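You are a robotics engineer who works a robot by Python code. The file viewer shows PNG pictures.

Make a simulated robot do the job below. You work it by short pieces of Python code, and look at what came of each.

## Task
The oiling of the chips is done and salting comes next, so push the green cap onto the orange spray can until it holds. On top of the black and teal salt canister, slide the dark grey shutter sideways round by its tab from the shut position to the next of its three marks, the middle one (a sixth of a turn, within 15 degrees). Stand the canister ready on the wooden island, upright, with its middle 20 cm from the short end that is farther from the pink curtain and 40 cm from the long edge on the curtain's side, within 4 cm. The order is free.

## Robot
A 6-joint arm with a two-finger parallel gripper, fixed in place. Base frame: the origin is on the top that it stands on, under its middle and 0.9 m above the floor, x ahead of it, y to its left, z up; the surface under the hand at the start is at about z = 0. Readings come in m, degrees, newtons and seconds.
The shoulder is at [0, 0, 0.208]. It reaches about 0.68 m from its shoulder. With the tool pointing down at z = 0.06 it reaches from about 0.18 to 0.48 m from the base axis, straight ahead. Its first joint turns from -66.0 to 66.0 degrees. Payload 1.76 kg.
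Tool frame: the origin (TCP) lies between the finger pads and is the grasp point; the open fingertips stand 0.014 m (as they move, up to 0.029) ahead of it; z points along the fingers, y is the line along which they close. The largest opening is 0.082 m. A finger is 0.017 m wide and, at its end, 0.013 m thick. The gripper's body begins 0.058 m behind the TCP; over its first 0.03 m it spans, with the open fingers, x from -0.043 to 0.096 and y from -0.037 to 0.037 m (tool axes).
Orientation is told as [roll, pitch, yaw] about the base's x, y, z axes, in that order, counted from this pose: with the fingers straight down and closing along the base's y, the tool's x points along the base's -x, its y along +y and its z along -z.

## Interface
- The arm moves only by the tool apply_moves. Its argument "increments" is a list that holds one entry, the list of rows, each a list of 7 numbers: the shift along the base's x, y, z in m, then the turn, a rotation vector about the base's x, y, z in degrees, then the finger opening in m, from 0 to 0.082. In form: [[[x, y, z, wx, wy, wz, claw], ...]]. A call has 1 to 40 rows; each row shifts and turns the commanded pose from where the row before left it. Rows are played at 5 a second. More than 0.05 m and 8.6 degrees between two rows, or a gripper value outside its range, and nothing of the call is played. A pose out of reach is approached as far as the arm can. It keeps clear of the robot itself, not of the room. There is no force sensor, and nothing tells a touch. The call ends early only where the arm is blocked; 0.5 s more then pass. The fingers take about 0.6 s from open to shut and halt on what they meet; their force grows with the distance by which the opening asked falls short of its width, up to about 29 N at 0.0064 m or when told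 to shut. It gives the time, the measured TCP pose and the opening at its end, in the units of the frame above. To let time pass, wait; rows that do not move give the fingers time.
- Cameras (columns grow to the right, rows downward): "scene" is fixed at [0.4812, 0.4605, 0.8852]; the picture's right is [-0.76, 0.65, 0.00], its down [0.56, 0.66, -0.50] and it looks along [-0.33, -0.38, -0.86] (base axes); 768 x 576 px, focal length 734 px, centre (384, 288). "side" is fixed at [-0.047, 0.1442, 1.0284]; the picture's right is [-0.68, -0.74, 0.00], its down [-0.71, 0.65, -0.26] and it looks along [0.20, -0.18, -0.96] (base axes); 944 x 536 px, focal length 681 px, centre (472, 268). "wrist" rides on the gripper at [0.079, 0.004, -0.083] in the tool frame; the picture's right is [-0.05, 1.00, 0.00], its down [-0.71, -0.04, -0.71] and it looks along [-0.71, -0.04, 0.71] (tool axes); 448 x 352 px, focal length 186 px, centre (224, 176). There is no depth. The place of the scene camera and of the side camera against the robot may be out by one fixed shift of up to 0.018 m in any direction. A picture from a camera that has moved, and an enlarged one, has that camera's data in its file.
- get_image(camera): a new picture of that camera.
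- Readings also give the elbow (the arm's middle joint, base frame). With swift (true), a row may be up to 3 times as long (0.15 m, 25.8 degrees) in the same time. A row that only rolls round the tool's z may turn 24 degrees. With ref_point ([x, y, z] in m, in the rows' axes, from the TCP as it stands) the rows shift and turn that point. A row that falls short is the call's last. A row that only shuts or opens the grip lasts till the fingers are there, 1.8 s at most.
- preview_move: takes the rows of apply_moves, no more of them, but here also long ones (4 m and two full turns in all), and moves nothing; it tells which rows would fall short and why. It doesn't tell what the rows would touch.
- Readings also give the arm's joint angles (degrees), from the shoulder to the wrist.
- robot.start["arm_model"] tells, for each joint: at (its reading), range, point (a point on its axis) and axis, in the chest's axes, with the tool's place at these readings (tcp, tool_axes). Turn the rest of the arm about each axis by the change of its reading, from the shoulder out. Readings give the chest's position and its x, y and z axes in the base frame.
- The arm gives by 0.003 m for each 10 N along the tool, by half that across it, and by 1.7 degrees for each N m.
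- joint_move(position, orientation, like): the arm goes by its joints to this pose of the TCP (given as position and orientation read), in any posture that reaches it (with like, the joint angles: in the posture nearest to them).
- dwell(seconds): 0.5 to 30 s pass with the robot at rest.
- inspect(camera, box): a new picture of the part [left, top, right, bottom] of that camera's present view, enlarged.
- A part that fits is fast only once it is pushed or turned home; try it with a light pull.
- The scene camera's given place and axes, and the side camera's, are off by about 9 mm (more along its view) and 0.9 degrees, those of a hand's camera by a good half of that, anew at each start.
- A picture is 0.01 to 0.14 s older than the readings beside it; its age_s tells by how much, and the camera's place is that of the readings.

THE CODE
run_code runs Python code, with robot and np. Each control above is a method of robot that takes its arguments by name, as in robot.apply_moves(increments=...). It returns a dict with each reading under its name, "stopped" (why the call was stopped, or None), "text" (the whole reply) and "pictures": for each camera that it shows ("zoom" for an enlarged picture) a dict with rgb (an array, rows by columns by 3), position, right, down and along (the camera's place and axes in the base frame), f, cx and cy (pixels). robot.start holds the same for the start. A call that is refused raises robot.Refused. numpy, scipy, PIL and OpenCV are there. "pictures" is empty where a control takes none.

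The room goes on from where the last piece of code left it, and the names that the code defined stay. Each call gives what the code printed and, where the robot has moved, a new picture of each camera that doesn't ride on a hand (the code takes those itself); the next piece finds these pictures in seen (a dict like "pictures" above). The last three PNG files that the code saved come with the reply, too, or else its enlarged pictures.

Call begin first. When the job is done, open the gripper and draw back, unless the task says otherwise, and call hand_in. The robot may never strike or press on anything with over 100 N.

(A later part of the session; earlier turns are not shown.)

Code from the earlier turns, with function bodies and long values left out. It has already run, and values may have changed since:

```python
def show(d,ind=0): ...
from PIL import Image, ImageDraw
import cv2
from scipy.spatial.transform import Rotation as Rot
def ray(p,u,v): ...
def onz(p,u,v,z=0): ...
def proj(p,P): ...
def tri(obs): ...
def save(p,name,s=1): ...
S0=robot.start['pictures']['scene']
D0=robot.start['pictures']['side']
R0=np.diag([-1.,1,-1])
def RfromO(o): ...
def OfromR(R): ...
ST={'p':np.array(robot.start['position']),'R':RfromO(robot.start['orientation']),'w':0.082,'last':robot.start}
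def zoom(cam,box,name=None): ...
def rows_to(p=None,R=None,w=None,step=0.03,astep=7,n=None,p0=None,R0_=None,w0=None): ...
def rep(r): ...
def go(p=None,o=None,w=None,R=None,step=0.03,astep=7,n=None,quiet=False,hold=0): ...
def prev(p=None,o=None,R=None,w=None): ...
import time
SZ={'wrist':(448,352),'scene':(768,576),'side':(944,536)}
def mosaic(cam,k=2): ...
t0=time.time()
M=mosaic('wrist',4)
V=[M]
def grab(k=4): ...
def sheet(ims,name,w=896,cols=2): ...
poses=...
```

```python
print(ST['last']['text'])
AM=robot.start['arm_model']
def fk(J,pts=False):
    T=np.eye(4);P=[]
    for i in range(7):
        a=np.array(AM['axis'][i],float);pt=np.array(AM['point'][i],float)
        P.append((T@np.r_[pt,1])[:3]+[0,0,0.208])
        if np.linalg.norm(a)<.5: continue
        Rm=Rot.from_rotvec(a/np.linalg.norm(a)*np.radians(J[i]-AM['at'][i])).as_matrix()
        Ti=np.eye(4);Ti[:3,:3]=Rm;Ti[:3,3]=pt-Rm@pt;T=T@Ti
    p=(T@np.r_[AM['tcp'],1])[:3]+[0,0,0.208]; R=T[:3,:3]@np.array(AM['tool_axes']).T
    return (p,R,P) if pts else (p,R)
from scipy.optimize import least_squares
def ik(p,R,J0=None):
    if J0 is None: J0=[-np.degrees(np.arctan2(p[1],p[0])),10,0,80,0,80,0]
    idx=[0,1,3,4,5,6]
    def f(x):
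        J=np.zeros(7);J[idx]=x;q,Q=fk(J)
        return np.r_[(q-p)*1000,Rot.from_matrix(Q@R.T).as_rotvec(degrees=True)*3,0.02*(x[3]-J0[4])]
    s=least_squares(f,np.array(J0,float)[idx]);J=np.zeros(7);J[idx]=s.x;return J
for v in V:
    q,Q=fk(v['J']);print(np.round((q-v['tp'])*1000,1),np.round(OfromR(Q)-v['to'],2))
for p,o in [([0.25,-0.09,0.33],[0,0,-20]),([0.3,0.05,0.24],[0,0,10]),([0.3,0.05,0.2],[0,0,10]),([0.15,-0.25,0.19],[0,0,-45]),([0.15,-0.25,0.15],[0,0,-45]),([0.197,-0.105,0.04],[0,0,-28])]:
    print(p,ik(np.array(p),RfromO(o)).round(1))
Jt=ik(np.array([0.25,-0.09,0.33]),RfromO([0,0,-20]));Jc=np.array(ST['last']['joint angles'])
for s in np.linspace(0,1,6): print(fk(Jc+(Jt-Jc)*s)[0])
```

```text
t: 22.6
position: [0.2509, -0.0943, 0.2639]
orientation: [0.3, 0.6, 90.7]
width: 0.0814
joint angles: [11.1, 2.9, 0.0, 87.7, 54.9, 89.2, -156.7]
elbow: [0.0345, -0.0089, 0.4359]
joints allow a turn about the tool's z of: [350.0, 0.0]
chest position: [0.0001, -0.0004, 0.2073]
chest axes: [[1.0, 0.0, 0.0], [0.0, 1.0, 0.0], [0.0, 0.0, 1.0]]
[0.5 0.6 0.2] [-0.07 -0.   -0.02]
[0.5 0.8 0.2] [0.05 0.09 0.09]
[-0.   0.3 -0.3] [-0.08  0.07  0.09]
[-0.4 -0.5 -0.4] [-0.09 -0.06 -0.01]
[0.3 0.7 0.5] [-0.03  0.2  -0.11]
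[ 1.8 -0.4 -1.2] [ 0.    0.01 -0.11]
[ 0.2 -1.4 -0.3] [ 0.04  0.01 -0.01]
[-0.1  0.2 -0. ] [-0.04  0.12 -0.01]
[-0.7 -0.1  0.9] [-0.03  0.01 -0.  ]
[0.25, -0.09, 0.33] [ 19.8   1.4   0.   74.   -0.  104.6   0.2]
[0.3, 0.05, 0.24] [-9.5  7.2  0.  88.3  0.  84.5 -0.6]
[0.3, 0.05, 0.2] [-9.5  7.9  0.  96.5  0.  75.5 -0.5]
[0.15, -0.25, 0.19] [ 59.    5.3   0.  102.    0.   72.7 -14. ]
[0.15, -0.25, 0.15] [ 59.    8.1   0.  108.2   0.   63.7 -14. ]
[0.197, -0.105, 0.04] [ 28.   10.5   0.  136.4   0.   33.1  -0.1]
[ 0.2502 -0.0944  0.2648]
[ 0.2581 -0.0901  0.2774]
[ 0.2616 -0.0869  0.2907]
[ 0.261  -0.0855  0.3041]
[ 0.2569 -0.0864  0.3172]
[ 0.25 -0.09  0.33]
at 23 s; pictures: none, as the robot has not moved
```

```python
def jm(p,o):
    J=ik(np.array(p,float),RfromO(o))
    r=robot.joint_move(position=list(map(float,p)),orientation=list(map(float,o)),like=J.round(2).tolist())
    ST.update(p=np.array(p,float),R=RfromO(o),last=r); rep(r); return r
def go(p=None,o=None,w=None,R=None,step=0.03,astep=7,n=None,quiet=False,hold=1,tol=0.006):
    if o is not None: R=RfromO(o)
    rows,p,R,w=rows_to(p,R,w,step,astep,n)
    rows+= [[0,0,0,0,0,0,float(w)]]*hold
    assert len(rows)<=40
    pv=robot.preview_move(increments=[rows])['text']
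    if 'every row is in reach' not in pv: raise RuntimeError(pv)
    r=robot.apply_moves(increments=[rows])
    ST.update(p=p,R=R,w=w,last=r)
    if not quiet: rep(r)
    if r['stopped'] or np.linalg.norm(np.array(r['position'])-p)>tol:
        print(r['text']); raise RuntimeError('off target')
    return r
jm([0.25,-0.09,0.33],[0,0,-20])
poses=[([0.31,0.05,0.31],[0,0,10]),([0.29,0.04,0.30],[0,0,-70]),([0.30,0.06,0.30],[0,0,90]),([0.22,0.2,0.31],[0,0,100])]
for p,o in poses:
    go(p,o,hold=2); grab()
sheet(V[9:13],'m.png')
```

```text
t 25.9 pos [0.2492, -0.0893, 0.3309] ori [0.2, 0.1, -20.2] w 0.0814 J [19.8, 1.4, 0.0, 74.0, 0.3, 104.6, 0.1] stopped None
t 27.6 pos [0.3103, 0.0492, 0.3101] ori [0.0, 0.1, 10.0] w 0.0814 J [-9.1, 13.1, 0.0, 64.4, -0.2, 102.5, -0.7] stopped None
t 30.5 pos [0.29, 0.0406, 0.3011] ori [0.2, -0.1, -70.0] w 0.0814 J [-7.8, 5.7, 0.0, 76.0, -0.8, 98.1, 78.6] stopped None
t 35.6 pos [0.2997, 0.0606, 0.2999] ori [0.1, 0.1, 90.2] w 0.0814 J [-11.5, 9.7, 0.0, 71.1, -0.4, 99.3, -78.3] stopped None
t 37.4 pos [0.2171, 0.2004, 0.3104] ori [0.1, 0.3, 100.0] w 0.0814 J [-42.6, 8.1, 0.0, 70.7, -0.7, 101.4, -56.7] stopped None
at 37 s; pictures: scene, side, m.png
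```

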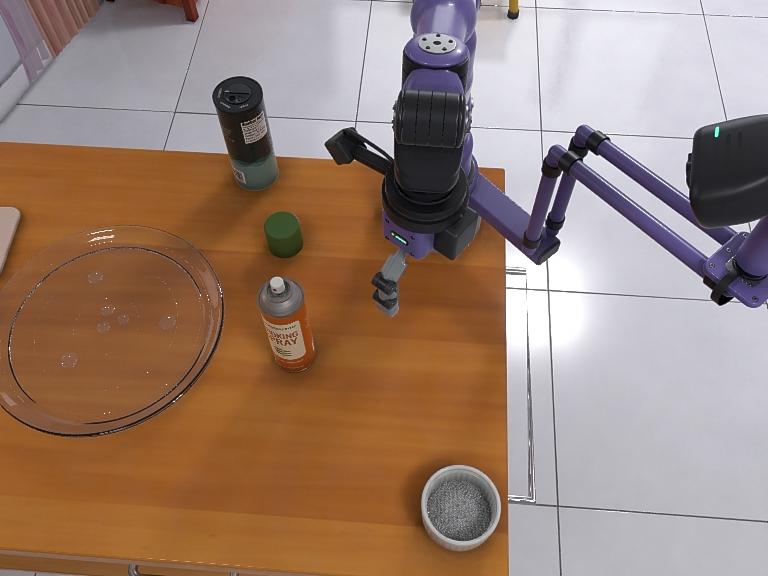

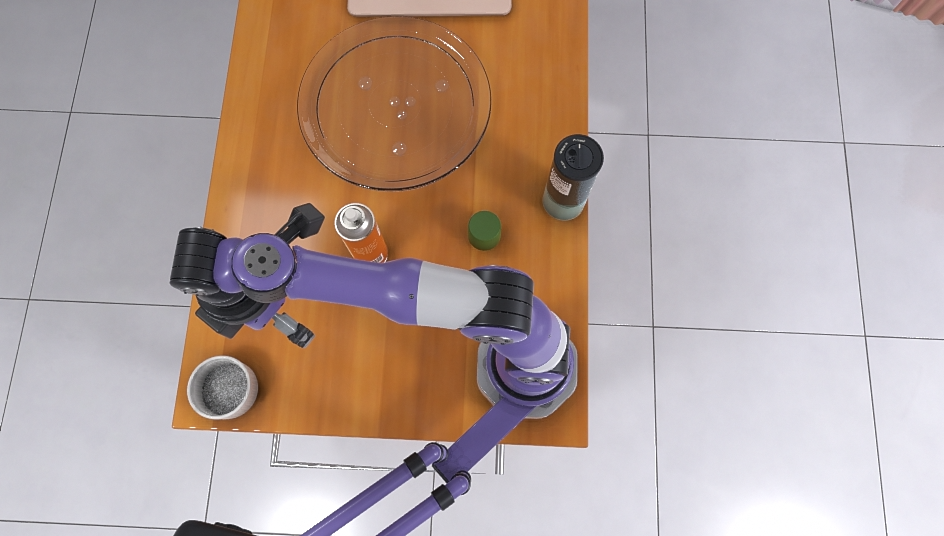

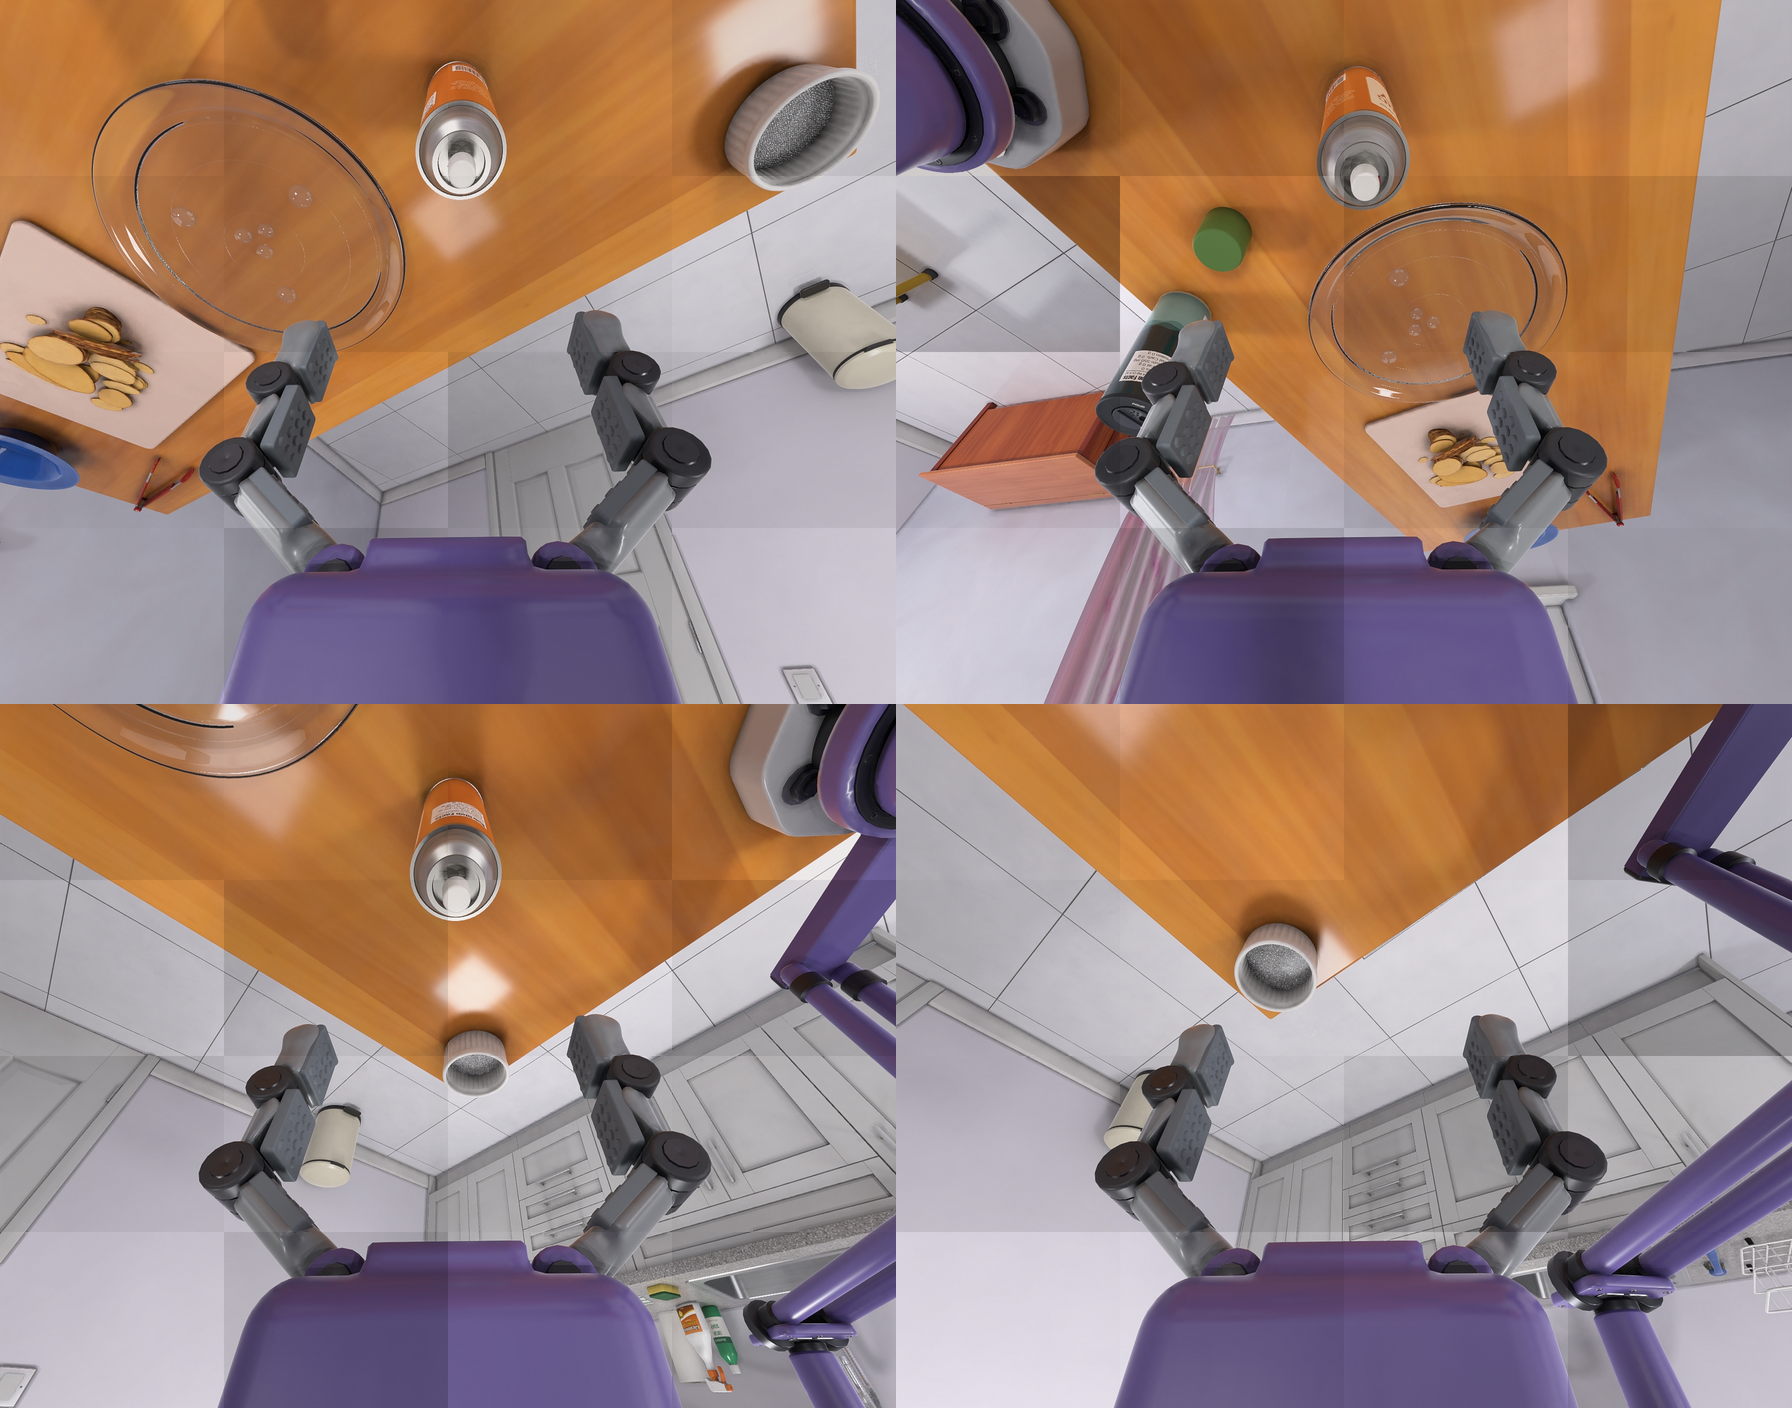

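```python
SM=mosaic('scene',4);DM=mosaic('side',4)
for v in V[9:]:
    q,Q=fk(v['J']);print(np.round((q-v['cp'])*1000,1),np.round((v['tp']-v['cp'])*1000,1))
# nominal wrist mount
Ts=[];Rs=[]
for v in V:
    R=RfromO(v['to']);Ts.append(R.T@(v['position']-v['tp']));Rs.append(R.T@np.c_[v['right'],v['down'],v['along']])
print(np.mean(Ts,0),np.std(Ts,0)); Tw=np.mean(Ts,0);Rw=Rot.from_matrix(np.array(Rs)).mean().as_matrix();print(Rw,np.std(Rs,0).max())
print('pour hole',tri([(V[0],743,382),(V[1],491*2,179*2),(V[2],(1405-896)*2,192*2),(V[3],414*2,(927-704)*2),(V[4],(1106-896)*2,(903-704)*2)]))
print('nozzle',tri([(V[9],461*2,173*2),(V[10],(1364-896)*2,185*2),(V[11],456*2,(894-704)*2),(V[6],(1733-896)*2,178*2)]))
print('cap',tri([(V[4],(1367-896)*2,(753-704)*2),(V[7],394*2,(824-704)*2),(V[8],(1416-896)*2,(843-704)*2),(V[2],(1512-896)*2,214*2),(V[10],(1219-896)*2,248*2)]))
def rect(p,c,half,n=300):
    g=(np.arange(n)+.5)/n*2*half-half
    X,Y=np.meshgrid(g,-g)
    P=np.c_[c[0]+X.ravel(),c[1]+Y.ravel(),np.full(n*n,c[2])]
    uv=proj(p,P).astype(np.float32)-0.5
    uv[((P-p['position'])@p['along'])<0.01]=-10
    return cv2.remap(np.ascontiguousarray(p['rgb']),uv[:,0].reshape(n,n),uv[:,1].reshape(n,n),cv2.INTER_CUBIC)
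```

```text
[ 0.7 -0.2  0.6] [ 0.3 -0.8  0.1]
[-1.2 -0.1  0.9] [0.  0.6 1.1]
[-0.9  1.   0.9] [-0.3  0.6 -0.1]
[-2.   0.6  1. ] [-2.9  0.4  0.4]
[ 0.079   0.0043 -0.0822] [0.0009 0.0009 0.0009]
[[-0.0529 -0.7064 -0.7058]
 [ 0.9986 -0.0371 -0.0378]
 [ 0.0005 -0.7069  0.7074]] 0.0011194815790673187
pour hole (array([ 0.1686, -0.2304,  0.1773]), [array([-3.3, -4.8]), array([ 10. , -11.7]), array([-6.6,  0.5]), array([  9.6, -17.4]), array([-26.7,   3.7])])
nozzle (array([0.2972, 0.0518, 0.1934]), [array([-10.4,  -7.3]), array([ 4.5, -7.4]), array([ -8.6, -17.4]), array([ 41.7, -12.2])])
cap (array([ 0.2014, -0.1003,  0.0518]), [array([ -2.4, -12.4]), array([ 5.1, -6.6]), array([-10.5, -20.5]), array([10.6,  4.4]), array([-4.6,  2.1])])
at 37 s; pictures: 278_zoom.png, 279_zoom.png, 280_zoom.png
```

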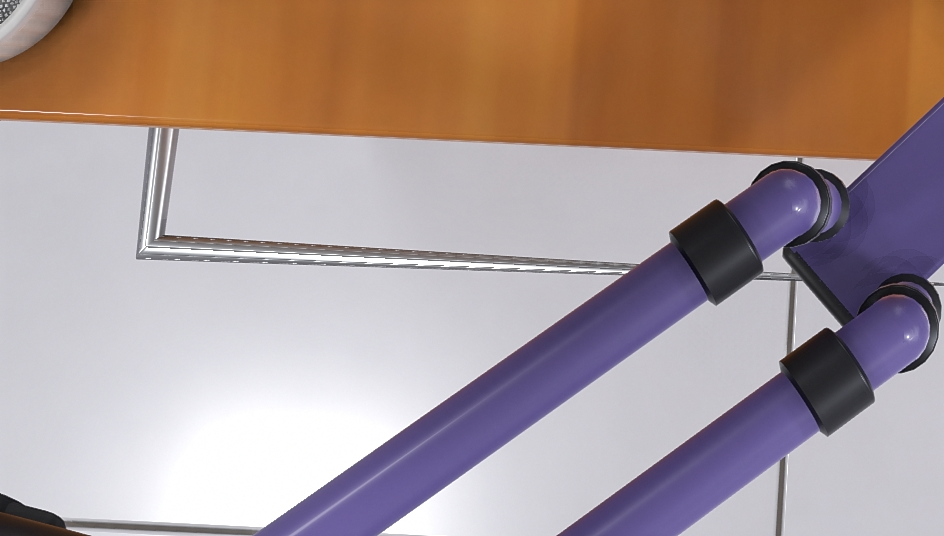

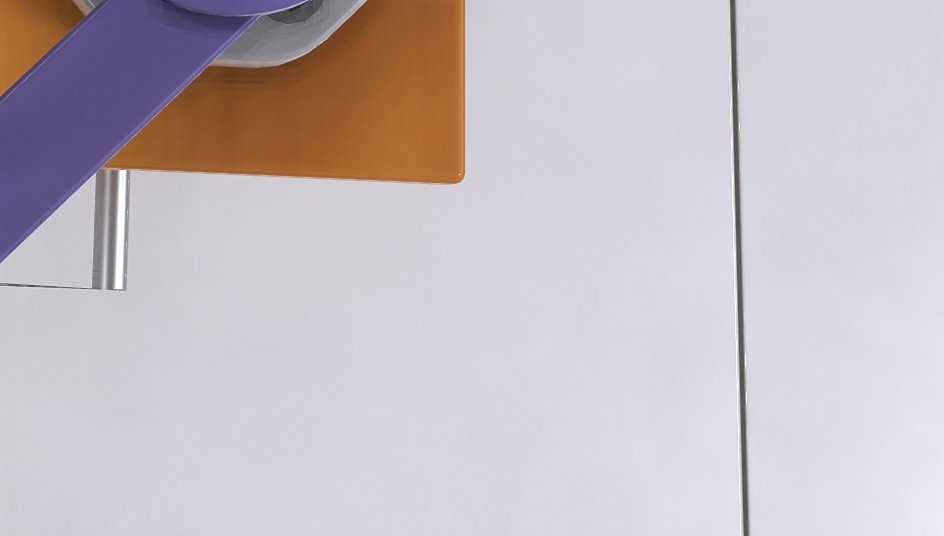

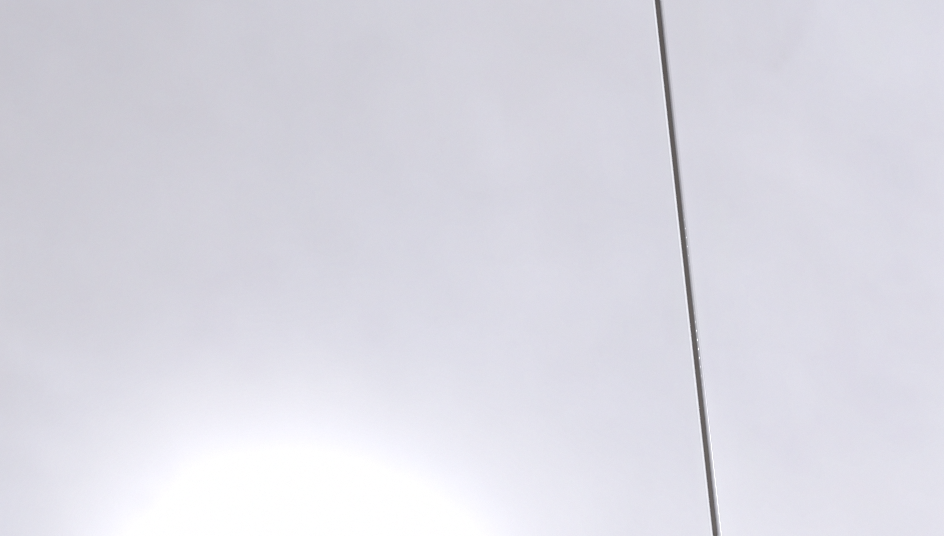

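```python
def best_pose(v):
    q,Q=fk(v['J']); Rr=RfromO(v['to']); Rc=np.c_[v['right'],v['down'],v['along']]
    p=(q+v['tp']+(v['position']-Rr@Tw))/3
    R=Rot.from_matrix([Q,Rr,Rc@Rw.T]).mean().as_matrix()
    return p,R
for v in V: v['bp'],v['bR']=best_pose(v)
CAL={'w':np.zeros(6),'scene':np.zeros(6),'side':np.zeros(6)}
def mk(p,pos,Rc):
    q=dict(p);q.update(position=pos,right=Rc[:,0],down=Rc[:,1],along=Rc[:,2]);return q
def orth(M):
    U,_,Vt=np.linalg.svd(M);return U@Vt
def wcam(v,c=None,d=None):
    c=CAL['w'] if c is None else c; d=v.get('d',np.zeros(6)) if d is None else d
    R=Rot.from_rotvec(d[3:]).as_matrix()@v['bR'];p=v['bp']+d[:3]
    return mk(v,p+R@(Tw+c[:3]),R@Rot.from_rotvec(c[3:]).as_matrix()@Rw)
NOM={'scene':(np.array(S0['position']),orth(np.c_[S0['right'],S0['down'],S0['along']])),'side':(np.array(D0['position']),orth(np.c_[D0['right'],D0['down'],D0['along']]))}
def fcam(p,name,c=None):
    c=CAL[name] if c is None else c
    return mk(p,NOM[name][0]+c[:3],Rot.from_rotvec(c[3:]).as_matrix()@NOM[name][1])
def t2(k,x,y): # sheet px -> 4x px
    return (k,(x%896)*2,(y%704)*2)
OBS={
'hole':[(0,743,382),t2(1,491,179),t2(2,1405,192),t2(3,414,927),t2(4,1106,903),t2(5,184,186),t2(6,1004,176),('scene',(180+311/6)*4,(50+292/6)*4)],
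'noz':[t2(9,461,173),t2(10,1364,185),t2(11,456,894),t2(6,1733,178),t2(8,1292,1129),('scene',277*4,281*4),('side',351*4,213*4)],
'cap':[t2(4,1367,753),t2(7,394,824),t2(8,1416,843),t2(2,1512,214),t2(10,1219,248),t2(5,452,52),t2(6,1314,56),('scene',282*4,224*4),('side',484*4,225*4)],
'dimple':[(0,1344,373),t2(1,779,178),t2(2,1413,352),t2(4,1471,959),t2(5,549,260),t2(6,1410,271),t2(7,621,892),t2(9,300,196),t2(10,1399,277),('scene',168*4,322*4),('side',399*4,149*4)],
'dimple2':[(0,1165,576),t2(1,657,297),t2(2,1307,352),t2(4,1377,1036),t2(5,460,330),t2(6,1319,335),t2(9,182,217),('scene',95*4,277*4),('side',442*4,85*4)],
'dimple3':[(0,1384,567),t2(1,781,291),t2(2,1354,408),t2(6,1414,359),t2(7,707,965),t2(9,287,295),t2(10,1389,357),('scene',68*4,360*4),('side',364*4,84*4)],
'fl1':[(0,377,490),t2(1,192,246),('side',844*4,143*4)],
'fl2':[(0,688,477),t2(1,353,239),('side',648*4,134*4)],
'corner2':[t2(12,1271,1018),('side',173*4,428*4)],
'corner1':[('scene',505*4,169*4),('side',587.5*4,447*4)],
}
ZFIX={'fl1':-0.9,'fl2':-0.9,'corner1':0,'corner2':0}
def getcam(k,cal=None,D=None):
    cal=CAL if cal is None else cal
    if k=='scene': return fcam(SM,'scene',cal['scene'])
    if k=='side': return fcam(DM,'side',cal['side'])
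    return wcam(V[k],cal['w'],None if D is None else D[k])
def BA(OBS,sig=2.0,fs=2.0,verbose=True):
    names=list(OBS);nv=len(V)
    P0=[tri([(getcam(k),u,v) for k,u,v in OBS[n]])[0] for n in names]
    x0=np.r_[CAL['w'],CAL['scene'],CAL['side'],np.concatenate([v.get('d',np.zeros(6)) for v in V]),np.concatenate(P0)]
    def un(x): return {'w':x[:6],'scene':x[6:12],'side':x[12:18]},x[18:18+6*nv].reshape(nv,6),x[18+6*nv:].reshape(-1,3)
    def f(x):
        cal,D,P=un(x);cams={k:getcam(k,cal,D) for k in list(range(nv))+['scene','side']};r=[]
        for n,Q in zip(names,P):
            for k,u,v in OBS[n]: r+=list((proj(cams[k],Q)-[u,v])/(sig*(2 if isinstance(k,str) else 1)))
            if n in ZFIX: r.append((Q[2]-ZFIX[n])/0.002)
        return np.r_[r,cal['w'][:3]/0.005,cal['w'][3:]/0.01,cal['scene'][:3]/0.015,cal['scene'][3:]/0.016,cal['side'][:3]/0.015,cal['side'][3:]/0.016,(D[:,:3]/0.0006).ravel(),(D[:,3:]/0.0015).ravel()]
    s=least_squares(f,x0,loss='soft_l1',f_scale=fs,x_scale=0.001,max_nfev=40)
    cal,D,P=un(s.x);CAL.update(cal)
    for v,d in zip(V,D): v['d']=d
    sd=np.sqrt(np.diag(np.linalg.inv(s.jac.T@s.jac)))
    print({k:(np.round(c[:3]*1000,1),np.round(np.degrees(c[3:]),2)) for k,c in CAL.items()},'sd w',sd[:6])
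    for n,Q in zip(names,P):
        if verbose: print(n,Q,[(k,*np.round(proj(getcam(k),Q)-[u,v],1).tolist()) for k,u,v in OBS[n]])
    return dict(zip(names,P))
PT=BA(OBS)
sheet([rect(getcam(k),PT['hole']+[-0.005,-0.008,0],0.05) for k in [0,1,2,3,4,5,6,'scene','side']],'m.png',w=300,cols=5)
```

```text
{'w': (array([ 5.6, -0.5, -3. ]), array([ 0.15,  0.49, -0.21])), 'scene': (array([ 2.3, -1. , -2.4]), array([-0.95,  0.31, -0.63])), 'side': (array([ 4.3, -2.7,  2.8]), array([ 0.16, -0.23, -0.13]))} sd w [0.0007 0.0006 0.0037 0.002  0.0027 0.0024]
hole [ 0.1651 -0.2295  0.1723] [(0, 1.1, -0.1), (1, 0.1, -1.2), (2, -1.1, 1.3), (3, 0.8, 0.2), (4, -1.2, 1.6), (5, -0.5, 0.1), (6, 1.0, -4.6), ('scene', -3.2, -4.6)]
noz [0.2955 0.0532 0.1867] [(9, -0.0, -0.3), (10, 0.1, 1.0), (11, 0.5, 1.4), (6, -0.5, 0.0), (8, 0.4, -0.5), ('scene', 0.7, 0.7), ('side', -3.4, -0.3)]
cap [ 0.1973 -0.0995  0.041 ] [(4, -0.5, -2.0), (7, 0.8, 0.6), (8, -0.6, -1.1), (2, 3.1, 0.9), (10, -1.6, 0.4), (5, 0.7, 0.7), (6, -1.8, 2.0), ('scene', 0.5, 12.2), ('side', 1.9, 4.5)]
dimple [ 0.3987 -0.096   0.0085] [(0, -0.7, -1.5), (1, 1.7, 1.7), (2, -0.3, -0.7), (4, -2.1, 1.4), (5, 0.2, -1.2), (6, -0.5, -0.4), (7, 0.1, -2.3), (9, 0.3, 0.6), (10, -1.3, 0.8), ('scene', -1.9, 0.8), ('side', -0.8, -2.2)]
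dimple2 [ 0.4364 -0.2242  0.0107] [(0, 0.0, 0.9), (1, -1.4, -1.1), (2, 0.9, -0.1), (4, 2.4, 0.1), (5, -2.0, 0.5), (6, -0.6, 0.6), (9, 0.8, 0.2), ('scene', 0.1, -2.0), ('side', -2.1, 0.4)]
dimple3 [ 0.5269 -0.1322  0.0108] [(0, 0.3, 0.3), (1, 0.3, 0.0), (2, 0.7, -2.0), (6, 0.7, 0.9), (7, -0.6, 1.6), (9, -2.7, -0.4), (10, 176.6, -63.7), ('scene', 3.4, -2.1), ('side', 3.2, -3.6)]
fl1 [-0.1283 -1.3279 -0.9002] [(0, -1.0, 0.2), (1, -0.8, -0.5), ('side', -2.8, -2.0)]
fl2 [ 0.2977 -0.9063 -0.9   ] [(0, -0.7, 0.9), (1, 2.8, 0.7), ('side', 2.8, 3.6)]
corner2 [ 0.2892  0.4426 -0.0003] [(12, -0.6, 0.7), ('side', 1.7, 0.3)]
corner1 [-0.1446  0.0124 -0.    ] [('scene', 0.1, -0.1), ('side', -0.0, -0.1)]
at 37 s; pictures: m.png
```

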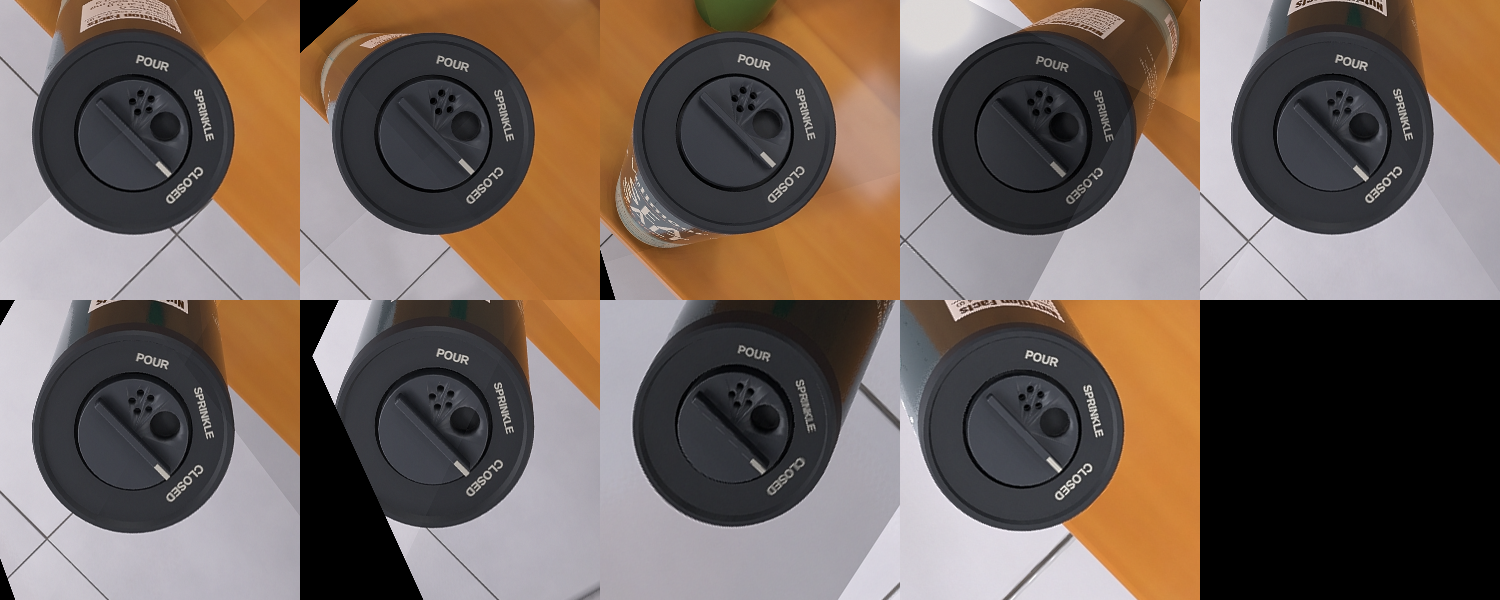

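```python
OBS['dimple3']=[o for o in OBS['dimple3'] if o[0]!=10]
def grab(k=4):
    M=mosaic('wrist',k); r=ST['last']
    M.update(tp=np.array(r['position']),to=np.array(r['orientation']),J=r['joint angles'],cp=ST['p'].copy(),cR=ST['R'].copy(),w=r['width'])
    M['bp'],M['bR']=best_pose(M)
    V.append(M); return M
go([0.29,0.04,0.32],[0,0,0],w=0.0); 
poses=[([0.30,-0.02,0.29],[0,-30,0]),([0.24,-0.17,0.32],[0,0,-35]),([0.22,-0.22,0.28],[0,-35,-50])]
for i,(p,o) in enumerate(poses):
    print(ik(np.array(p),RfromO(o)).round(1))
    go(p,o,hold=2); grab()
sheet(V[13:],'m.png')
```

```text
t 40.7 pos [0.2895, 0.0393, 0.3215] ori [0.3, 0.1, 0.1] w 0.0 J [-7.9, 7.6, 0.0, 68.7, 1.4, 103.7, 6.4] stopped None
[  7.5 -17.5   0.  107.8  -7.4  59.7  -0.1]
Traceback (most recent call last):
  File "code12", line 12, in <module>
    go(p,o,hold=2); grab()
    ~~^^^^^^^^^^^^
  File "code9", line 12, in go
    if 'every row is in reach' not in pv: raise RuntimeError(pv)
                                          ^^^^^^^^^^^^^^^^^^^^^^
RuntimeError: would fall short: row 2, 3, 4, 5 (row 2: the arm can't take that pose from this posture; short by 0.004 m and 2.0 degrees; another posture of the arm reaches the last pose)
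at 41 s; pictures: scene, side
```

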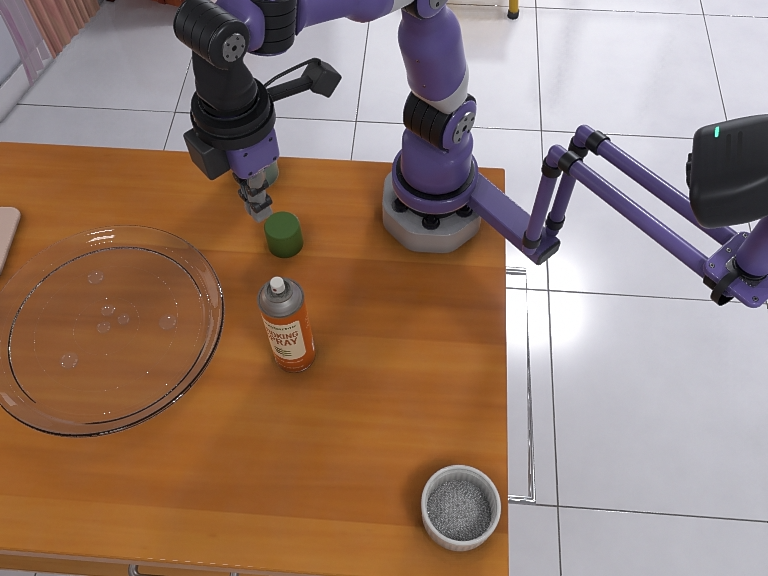

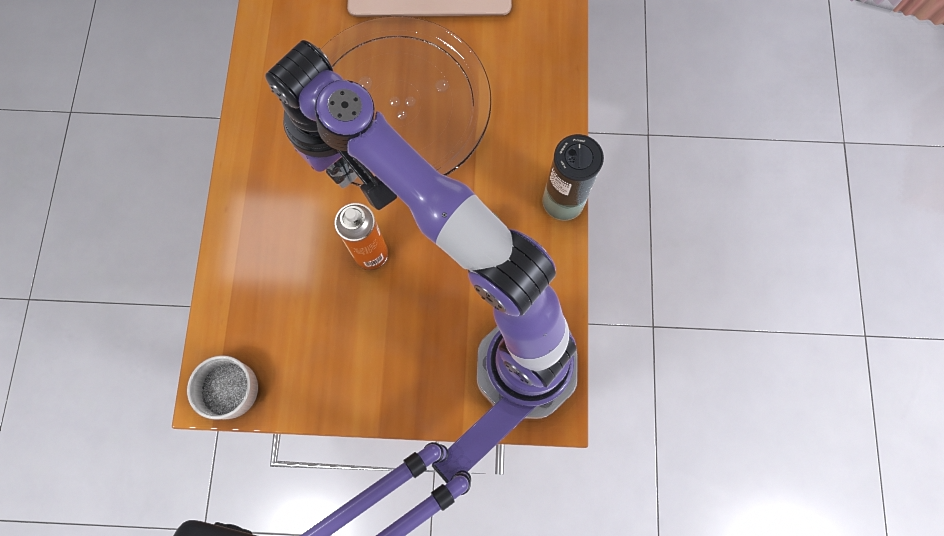

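```python
OBJ={'salt':[0.1545,-0.232,0.034,0.175],'can':[0.2955,0.053,0.027,0.188],'cap':[0.1973,-0.0995,0.023,0.042],'tray':[0.455,-0.15,0.17,0.03],'ramekin':[0.285,0.36,0.05,0.06]}
GP=[[x,y,z] for x in(-0.009,0.009) for y in(-0.055,-0.03,0,0.03,0.055) for z in(0.029,0,-0.03)]+[[x,y,z] for x in(-0.05,0,0.05,0.1) for y in(-0.04,0,0.04) for z in(-0.058,-0.1)]
GP=np.array(GP)
def clear(p,R,skip=()):
    P=p+GP@R.T; out={'table':P[:,2].min()}
    for n,(x,y,r,h) in OBJ.items():
        if n in skip: continue
        dr=np.maximum(np.hypot(P[:,0]-x,P[:,1]-y)-r,0);dz=np.maximum(P[:,2]-h,0);out[n]=np.hypot(dr,dz).min()
    return out
def jm(p,o,minc=0.02,skip=()):
    J=ik(np.array(p,float),RfromO(o)); Jc=np.array(ST['last']['joint angles'])
    cs=[clear(*fk(Jc+(J-Jc)*s),skip) for s in np.linspace(0,1,30)]
    m={k:round(min(c[k] for c in cs),3) for k in cs[0]}
    if min(m.values())<minc: raise RuntimeError(str(m))
    r=robot.joint_move(position=list(map(float,p)),orientation=list(map(float,o)),like=J.round(2).tolist())
    ST.update(p=np.array(p,float),R=RfromO(o),last=r); rep(r); return r
def settle():
    r=robot.dwell(seconds=0.5); ST['last']=r; return r
FX=[]
def tipshots(name=None):
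    out={}
    for cam,base in (('scene',S0),('side',D0)):
        c=fcam(base,cam); u,v=proj(c,ST['p']+ST['R']@[0,0,0.01]); W,H=SZ[cam]
        b=np.array([u-W/12,v-H/12,u+W/12,v+H/12]); b[[0,2]]+=max(0,-b[0])-max(0,b[2]-W); b[[1,3]]+=max(0,-b[1])-max(0,b[3]-H)
        out[cam]=fcam(zoom(cam,b),cam)
    return out
for p,o in [([0.36,0.04,0.27],[0,-35,6]),([0.30,0.05,0.31],[0,25,10]),([0.22,-0.22,0.34],[0,0,-45]),([0.20,-0.28,0.26],[0,-35,-55]),([0.17,-0.21,0.30],[0,25,-50])]:
    jm(p,o); settle(); M=grab(); M['fx']=tipshots()
sheet(V[13:],'m.png',cols=3,w=600)
sheet([M['fx'][c] for M in V[13:] for c in('scene','side')],'n.png',cols=4,w=450)
```

```text
t 42.4 pos [0.3607, 0.0398, 0.2697] ori [0.3, -35.1, 6.2] w 0.0 J [-6.1, -6.2, 0.0, 104.3, -0.3, 46.9, 0.2] stopped None
Traceback (most recent call last):
  File "code13", line 29, in <module>
    jm(p,o); settle(); M=grab(); M['fx']=tipshots()
    ~~^^^^^
  File "code13", line 16, in jm
    r=robot.joint_move(position=list(map(float,p)),orientation=list(map(float,o)),like=J.round(2).tolist())
Refused: it found no way there; nothing moved
at 43 s; pictures: scene, side, 302_zoom.png, 303_zoom.png, 304_zoom.png
```

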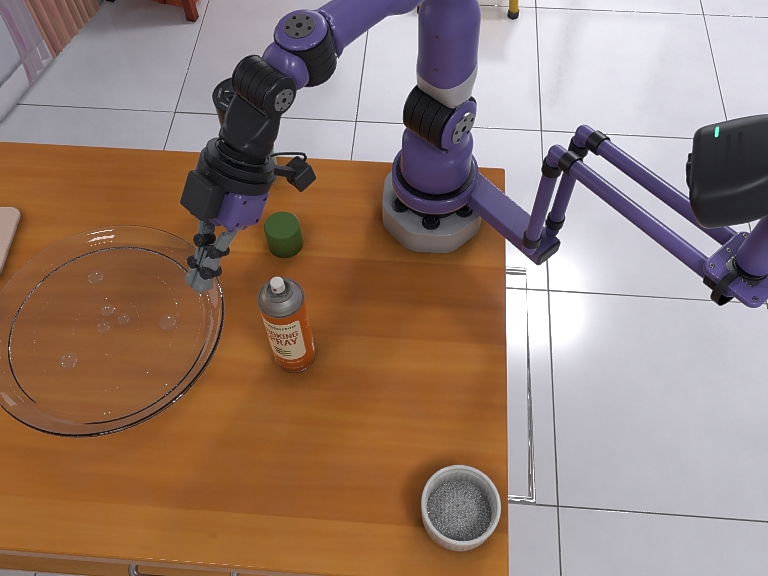

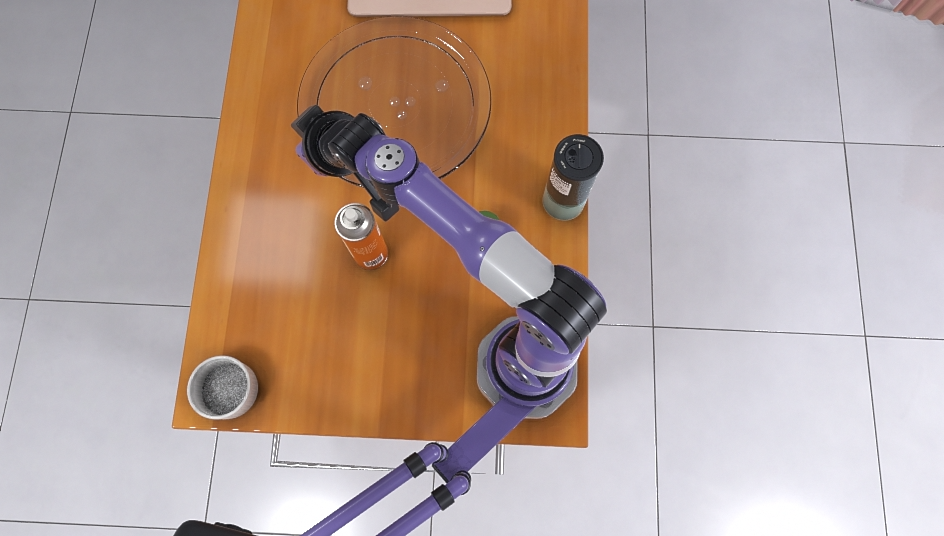

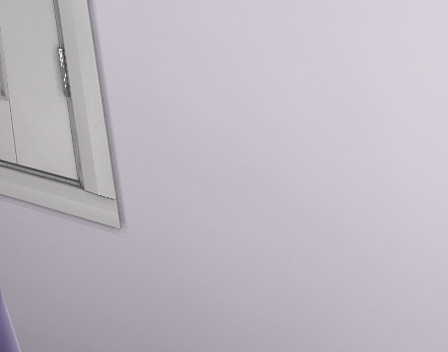

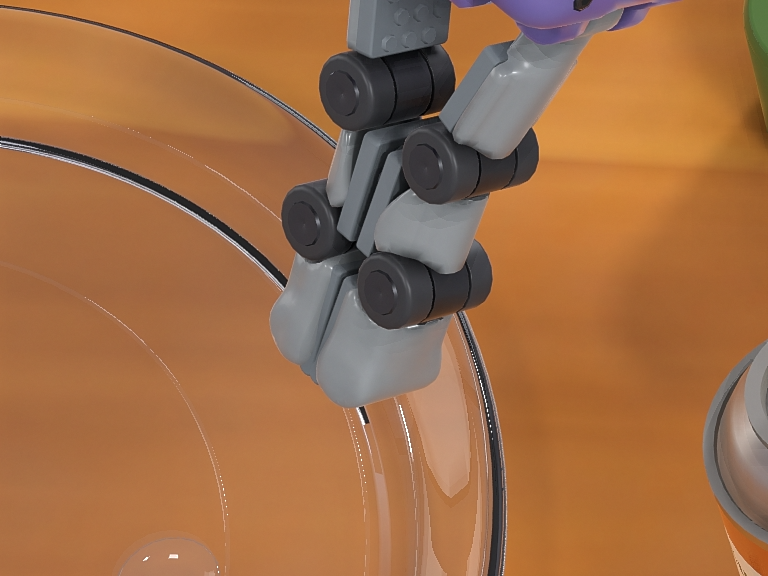

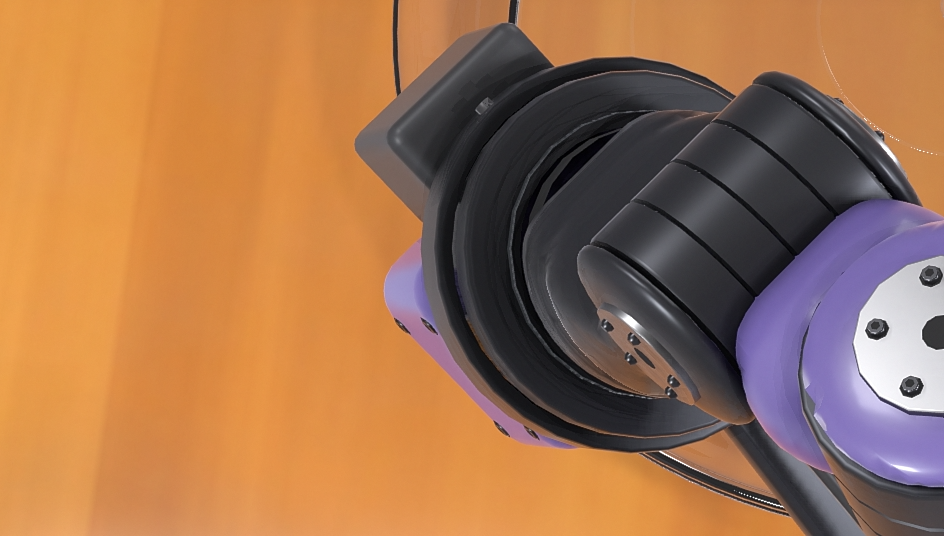

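```python
def ori(az,pitch,roll):
    return OfromR(Rot.from_euler('z',az,degrees=True).as_matrix()@Rot.from_euler('y',pitch,degrees=True).as_matrix()@Rot.from_euler('z',roll,degrees=True).as_matrix()@R0)
L=[([0.33,-0.05,0.27],ori(-9,-35,140)),([0.27,-0.16,0.27],ori(-30,-35,-100)),([0.20,-0.28,0.26],ori(-55,-30,0)),([0.20,-0.26,0.26],ori(-53,-30,110))]
for p,o in L:
    print(ik(np.array(p),RfromO(o)).round(1))
    jm(p,o); settle(); M=grab(); M['fx']=tipshots()
sheet(V[13:],'m.png',cols=2,w=896)
sheet([M['fx'][c] for M in V[13:] for c in('scene','side')],'n.png',cols=4,w=450)
```

```text
[   8.3  -13.2    0.   110.8    0.6   47.4 -139.9]
t 45.8 pos [0.3301, -0.0508, 0.2701] ori [-24.1, 26.1, 125.2] w 0.0 J [8.2, -13.2, 0.0, 110.8, 1.0, 47.4, -140.0] stopped None
[ 31.3 -18.2   0.  115.1  -1.1  48.1  99.8]
t 50.8 pos [0.2701, -0.16, 0.27] ori [34.4, 5.9, -128.1] w 0.0 J [31.6, -18.2, 0.0, 114.9, -1.7, 48.4, 100.0] stopped None
[ 54.1  -7.    0.  105.3   0.7  51.8   0.2]
t 53.6 pos [0.1995, -0.2804, 0.2609] ori [0.1, -30.0, -55.2] w 0.0 J [54.1, -7.0, 0.0, 105.2, 0.8, 51.9, 0.4] stopped None
[  52.   -11.     0.   109.1    0.8   51.9 -109.8]
t 56.4 pos [0.2017, -0.2614, 0.2592] ori [-28.4, 10.1, 54.4] w 0.0 J [51.7, -11.0, 0.0, 109.1, 1.3, 51.9, -109.9] stopped None
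at 57 s; pictures: scene, side, n.png
```

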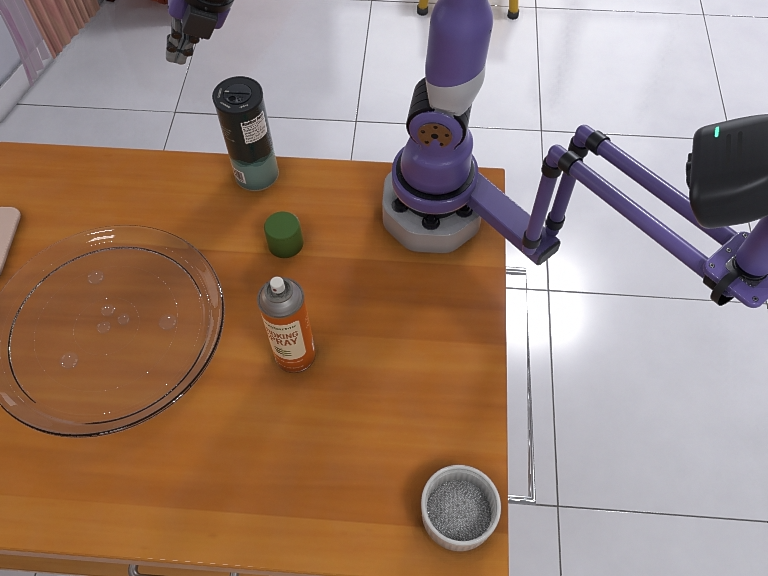

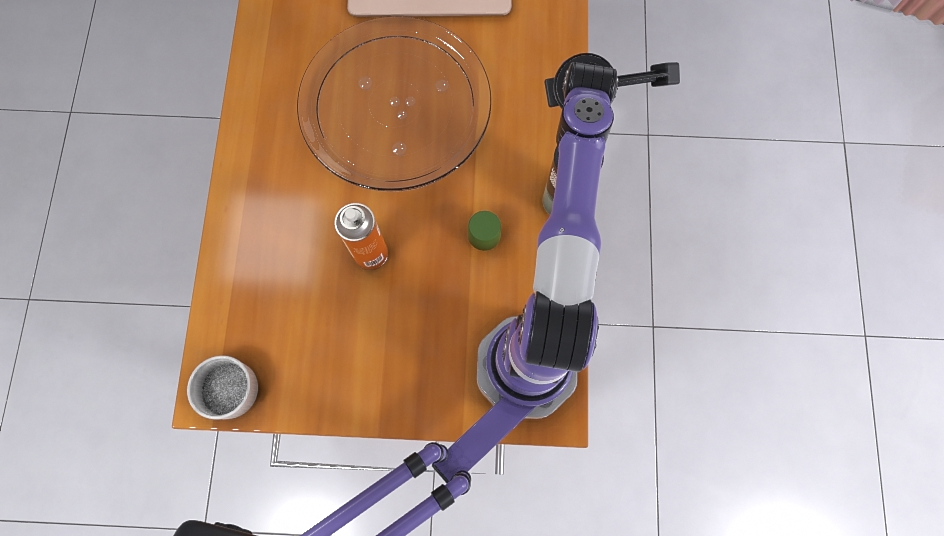

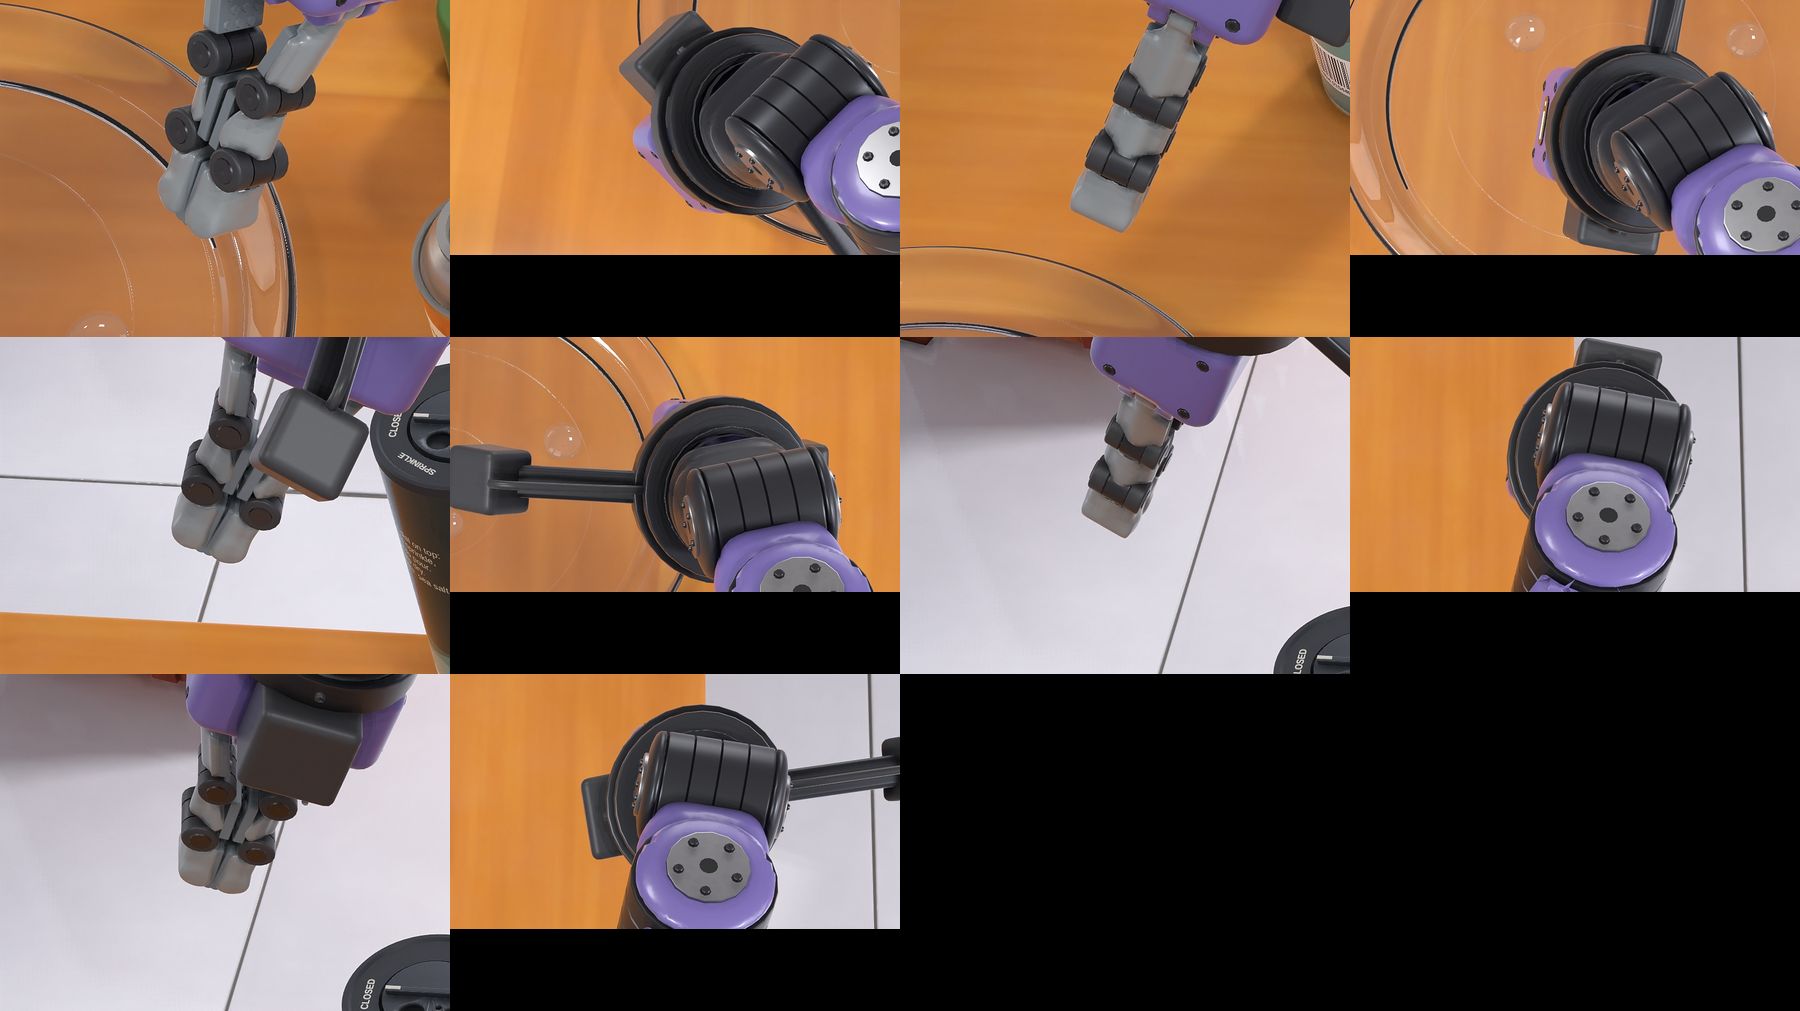

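```python
sheet(V[13:],'m2.png',cols=3,w=640)
ALL=list(range(len(V)))+['scene','side']
def lab(im,t):
    im=im.copy();cv2.putText(im,str(t),(3,16),cv2.FONT_HERSHEY_SIMPLEX,0.55,(0,255,0),2);return im
sheet([lab(rect(getcam(k),[0.1547,-0.2320,0.1723],0.04),k) for k in ALL],'n2.png',w=300,cols=5)
sheet([lab(rect(getcam(k),[0.2955,0.0532,0.155],0.04),k) for k in ALL],'o2.png',w=300,cols=5)
```

```text
at 57 s; pictures: m2.png, n2.png, o2.png
```

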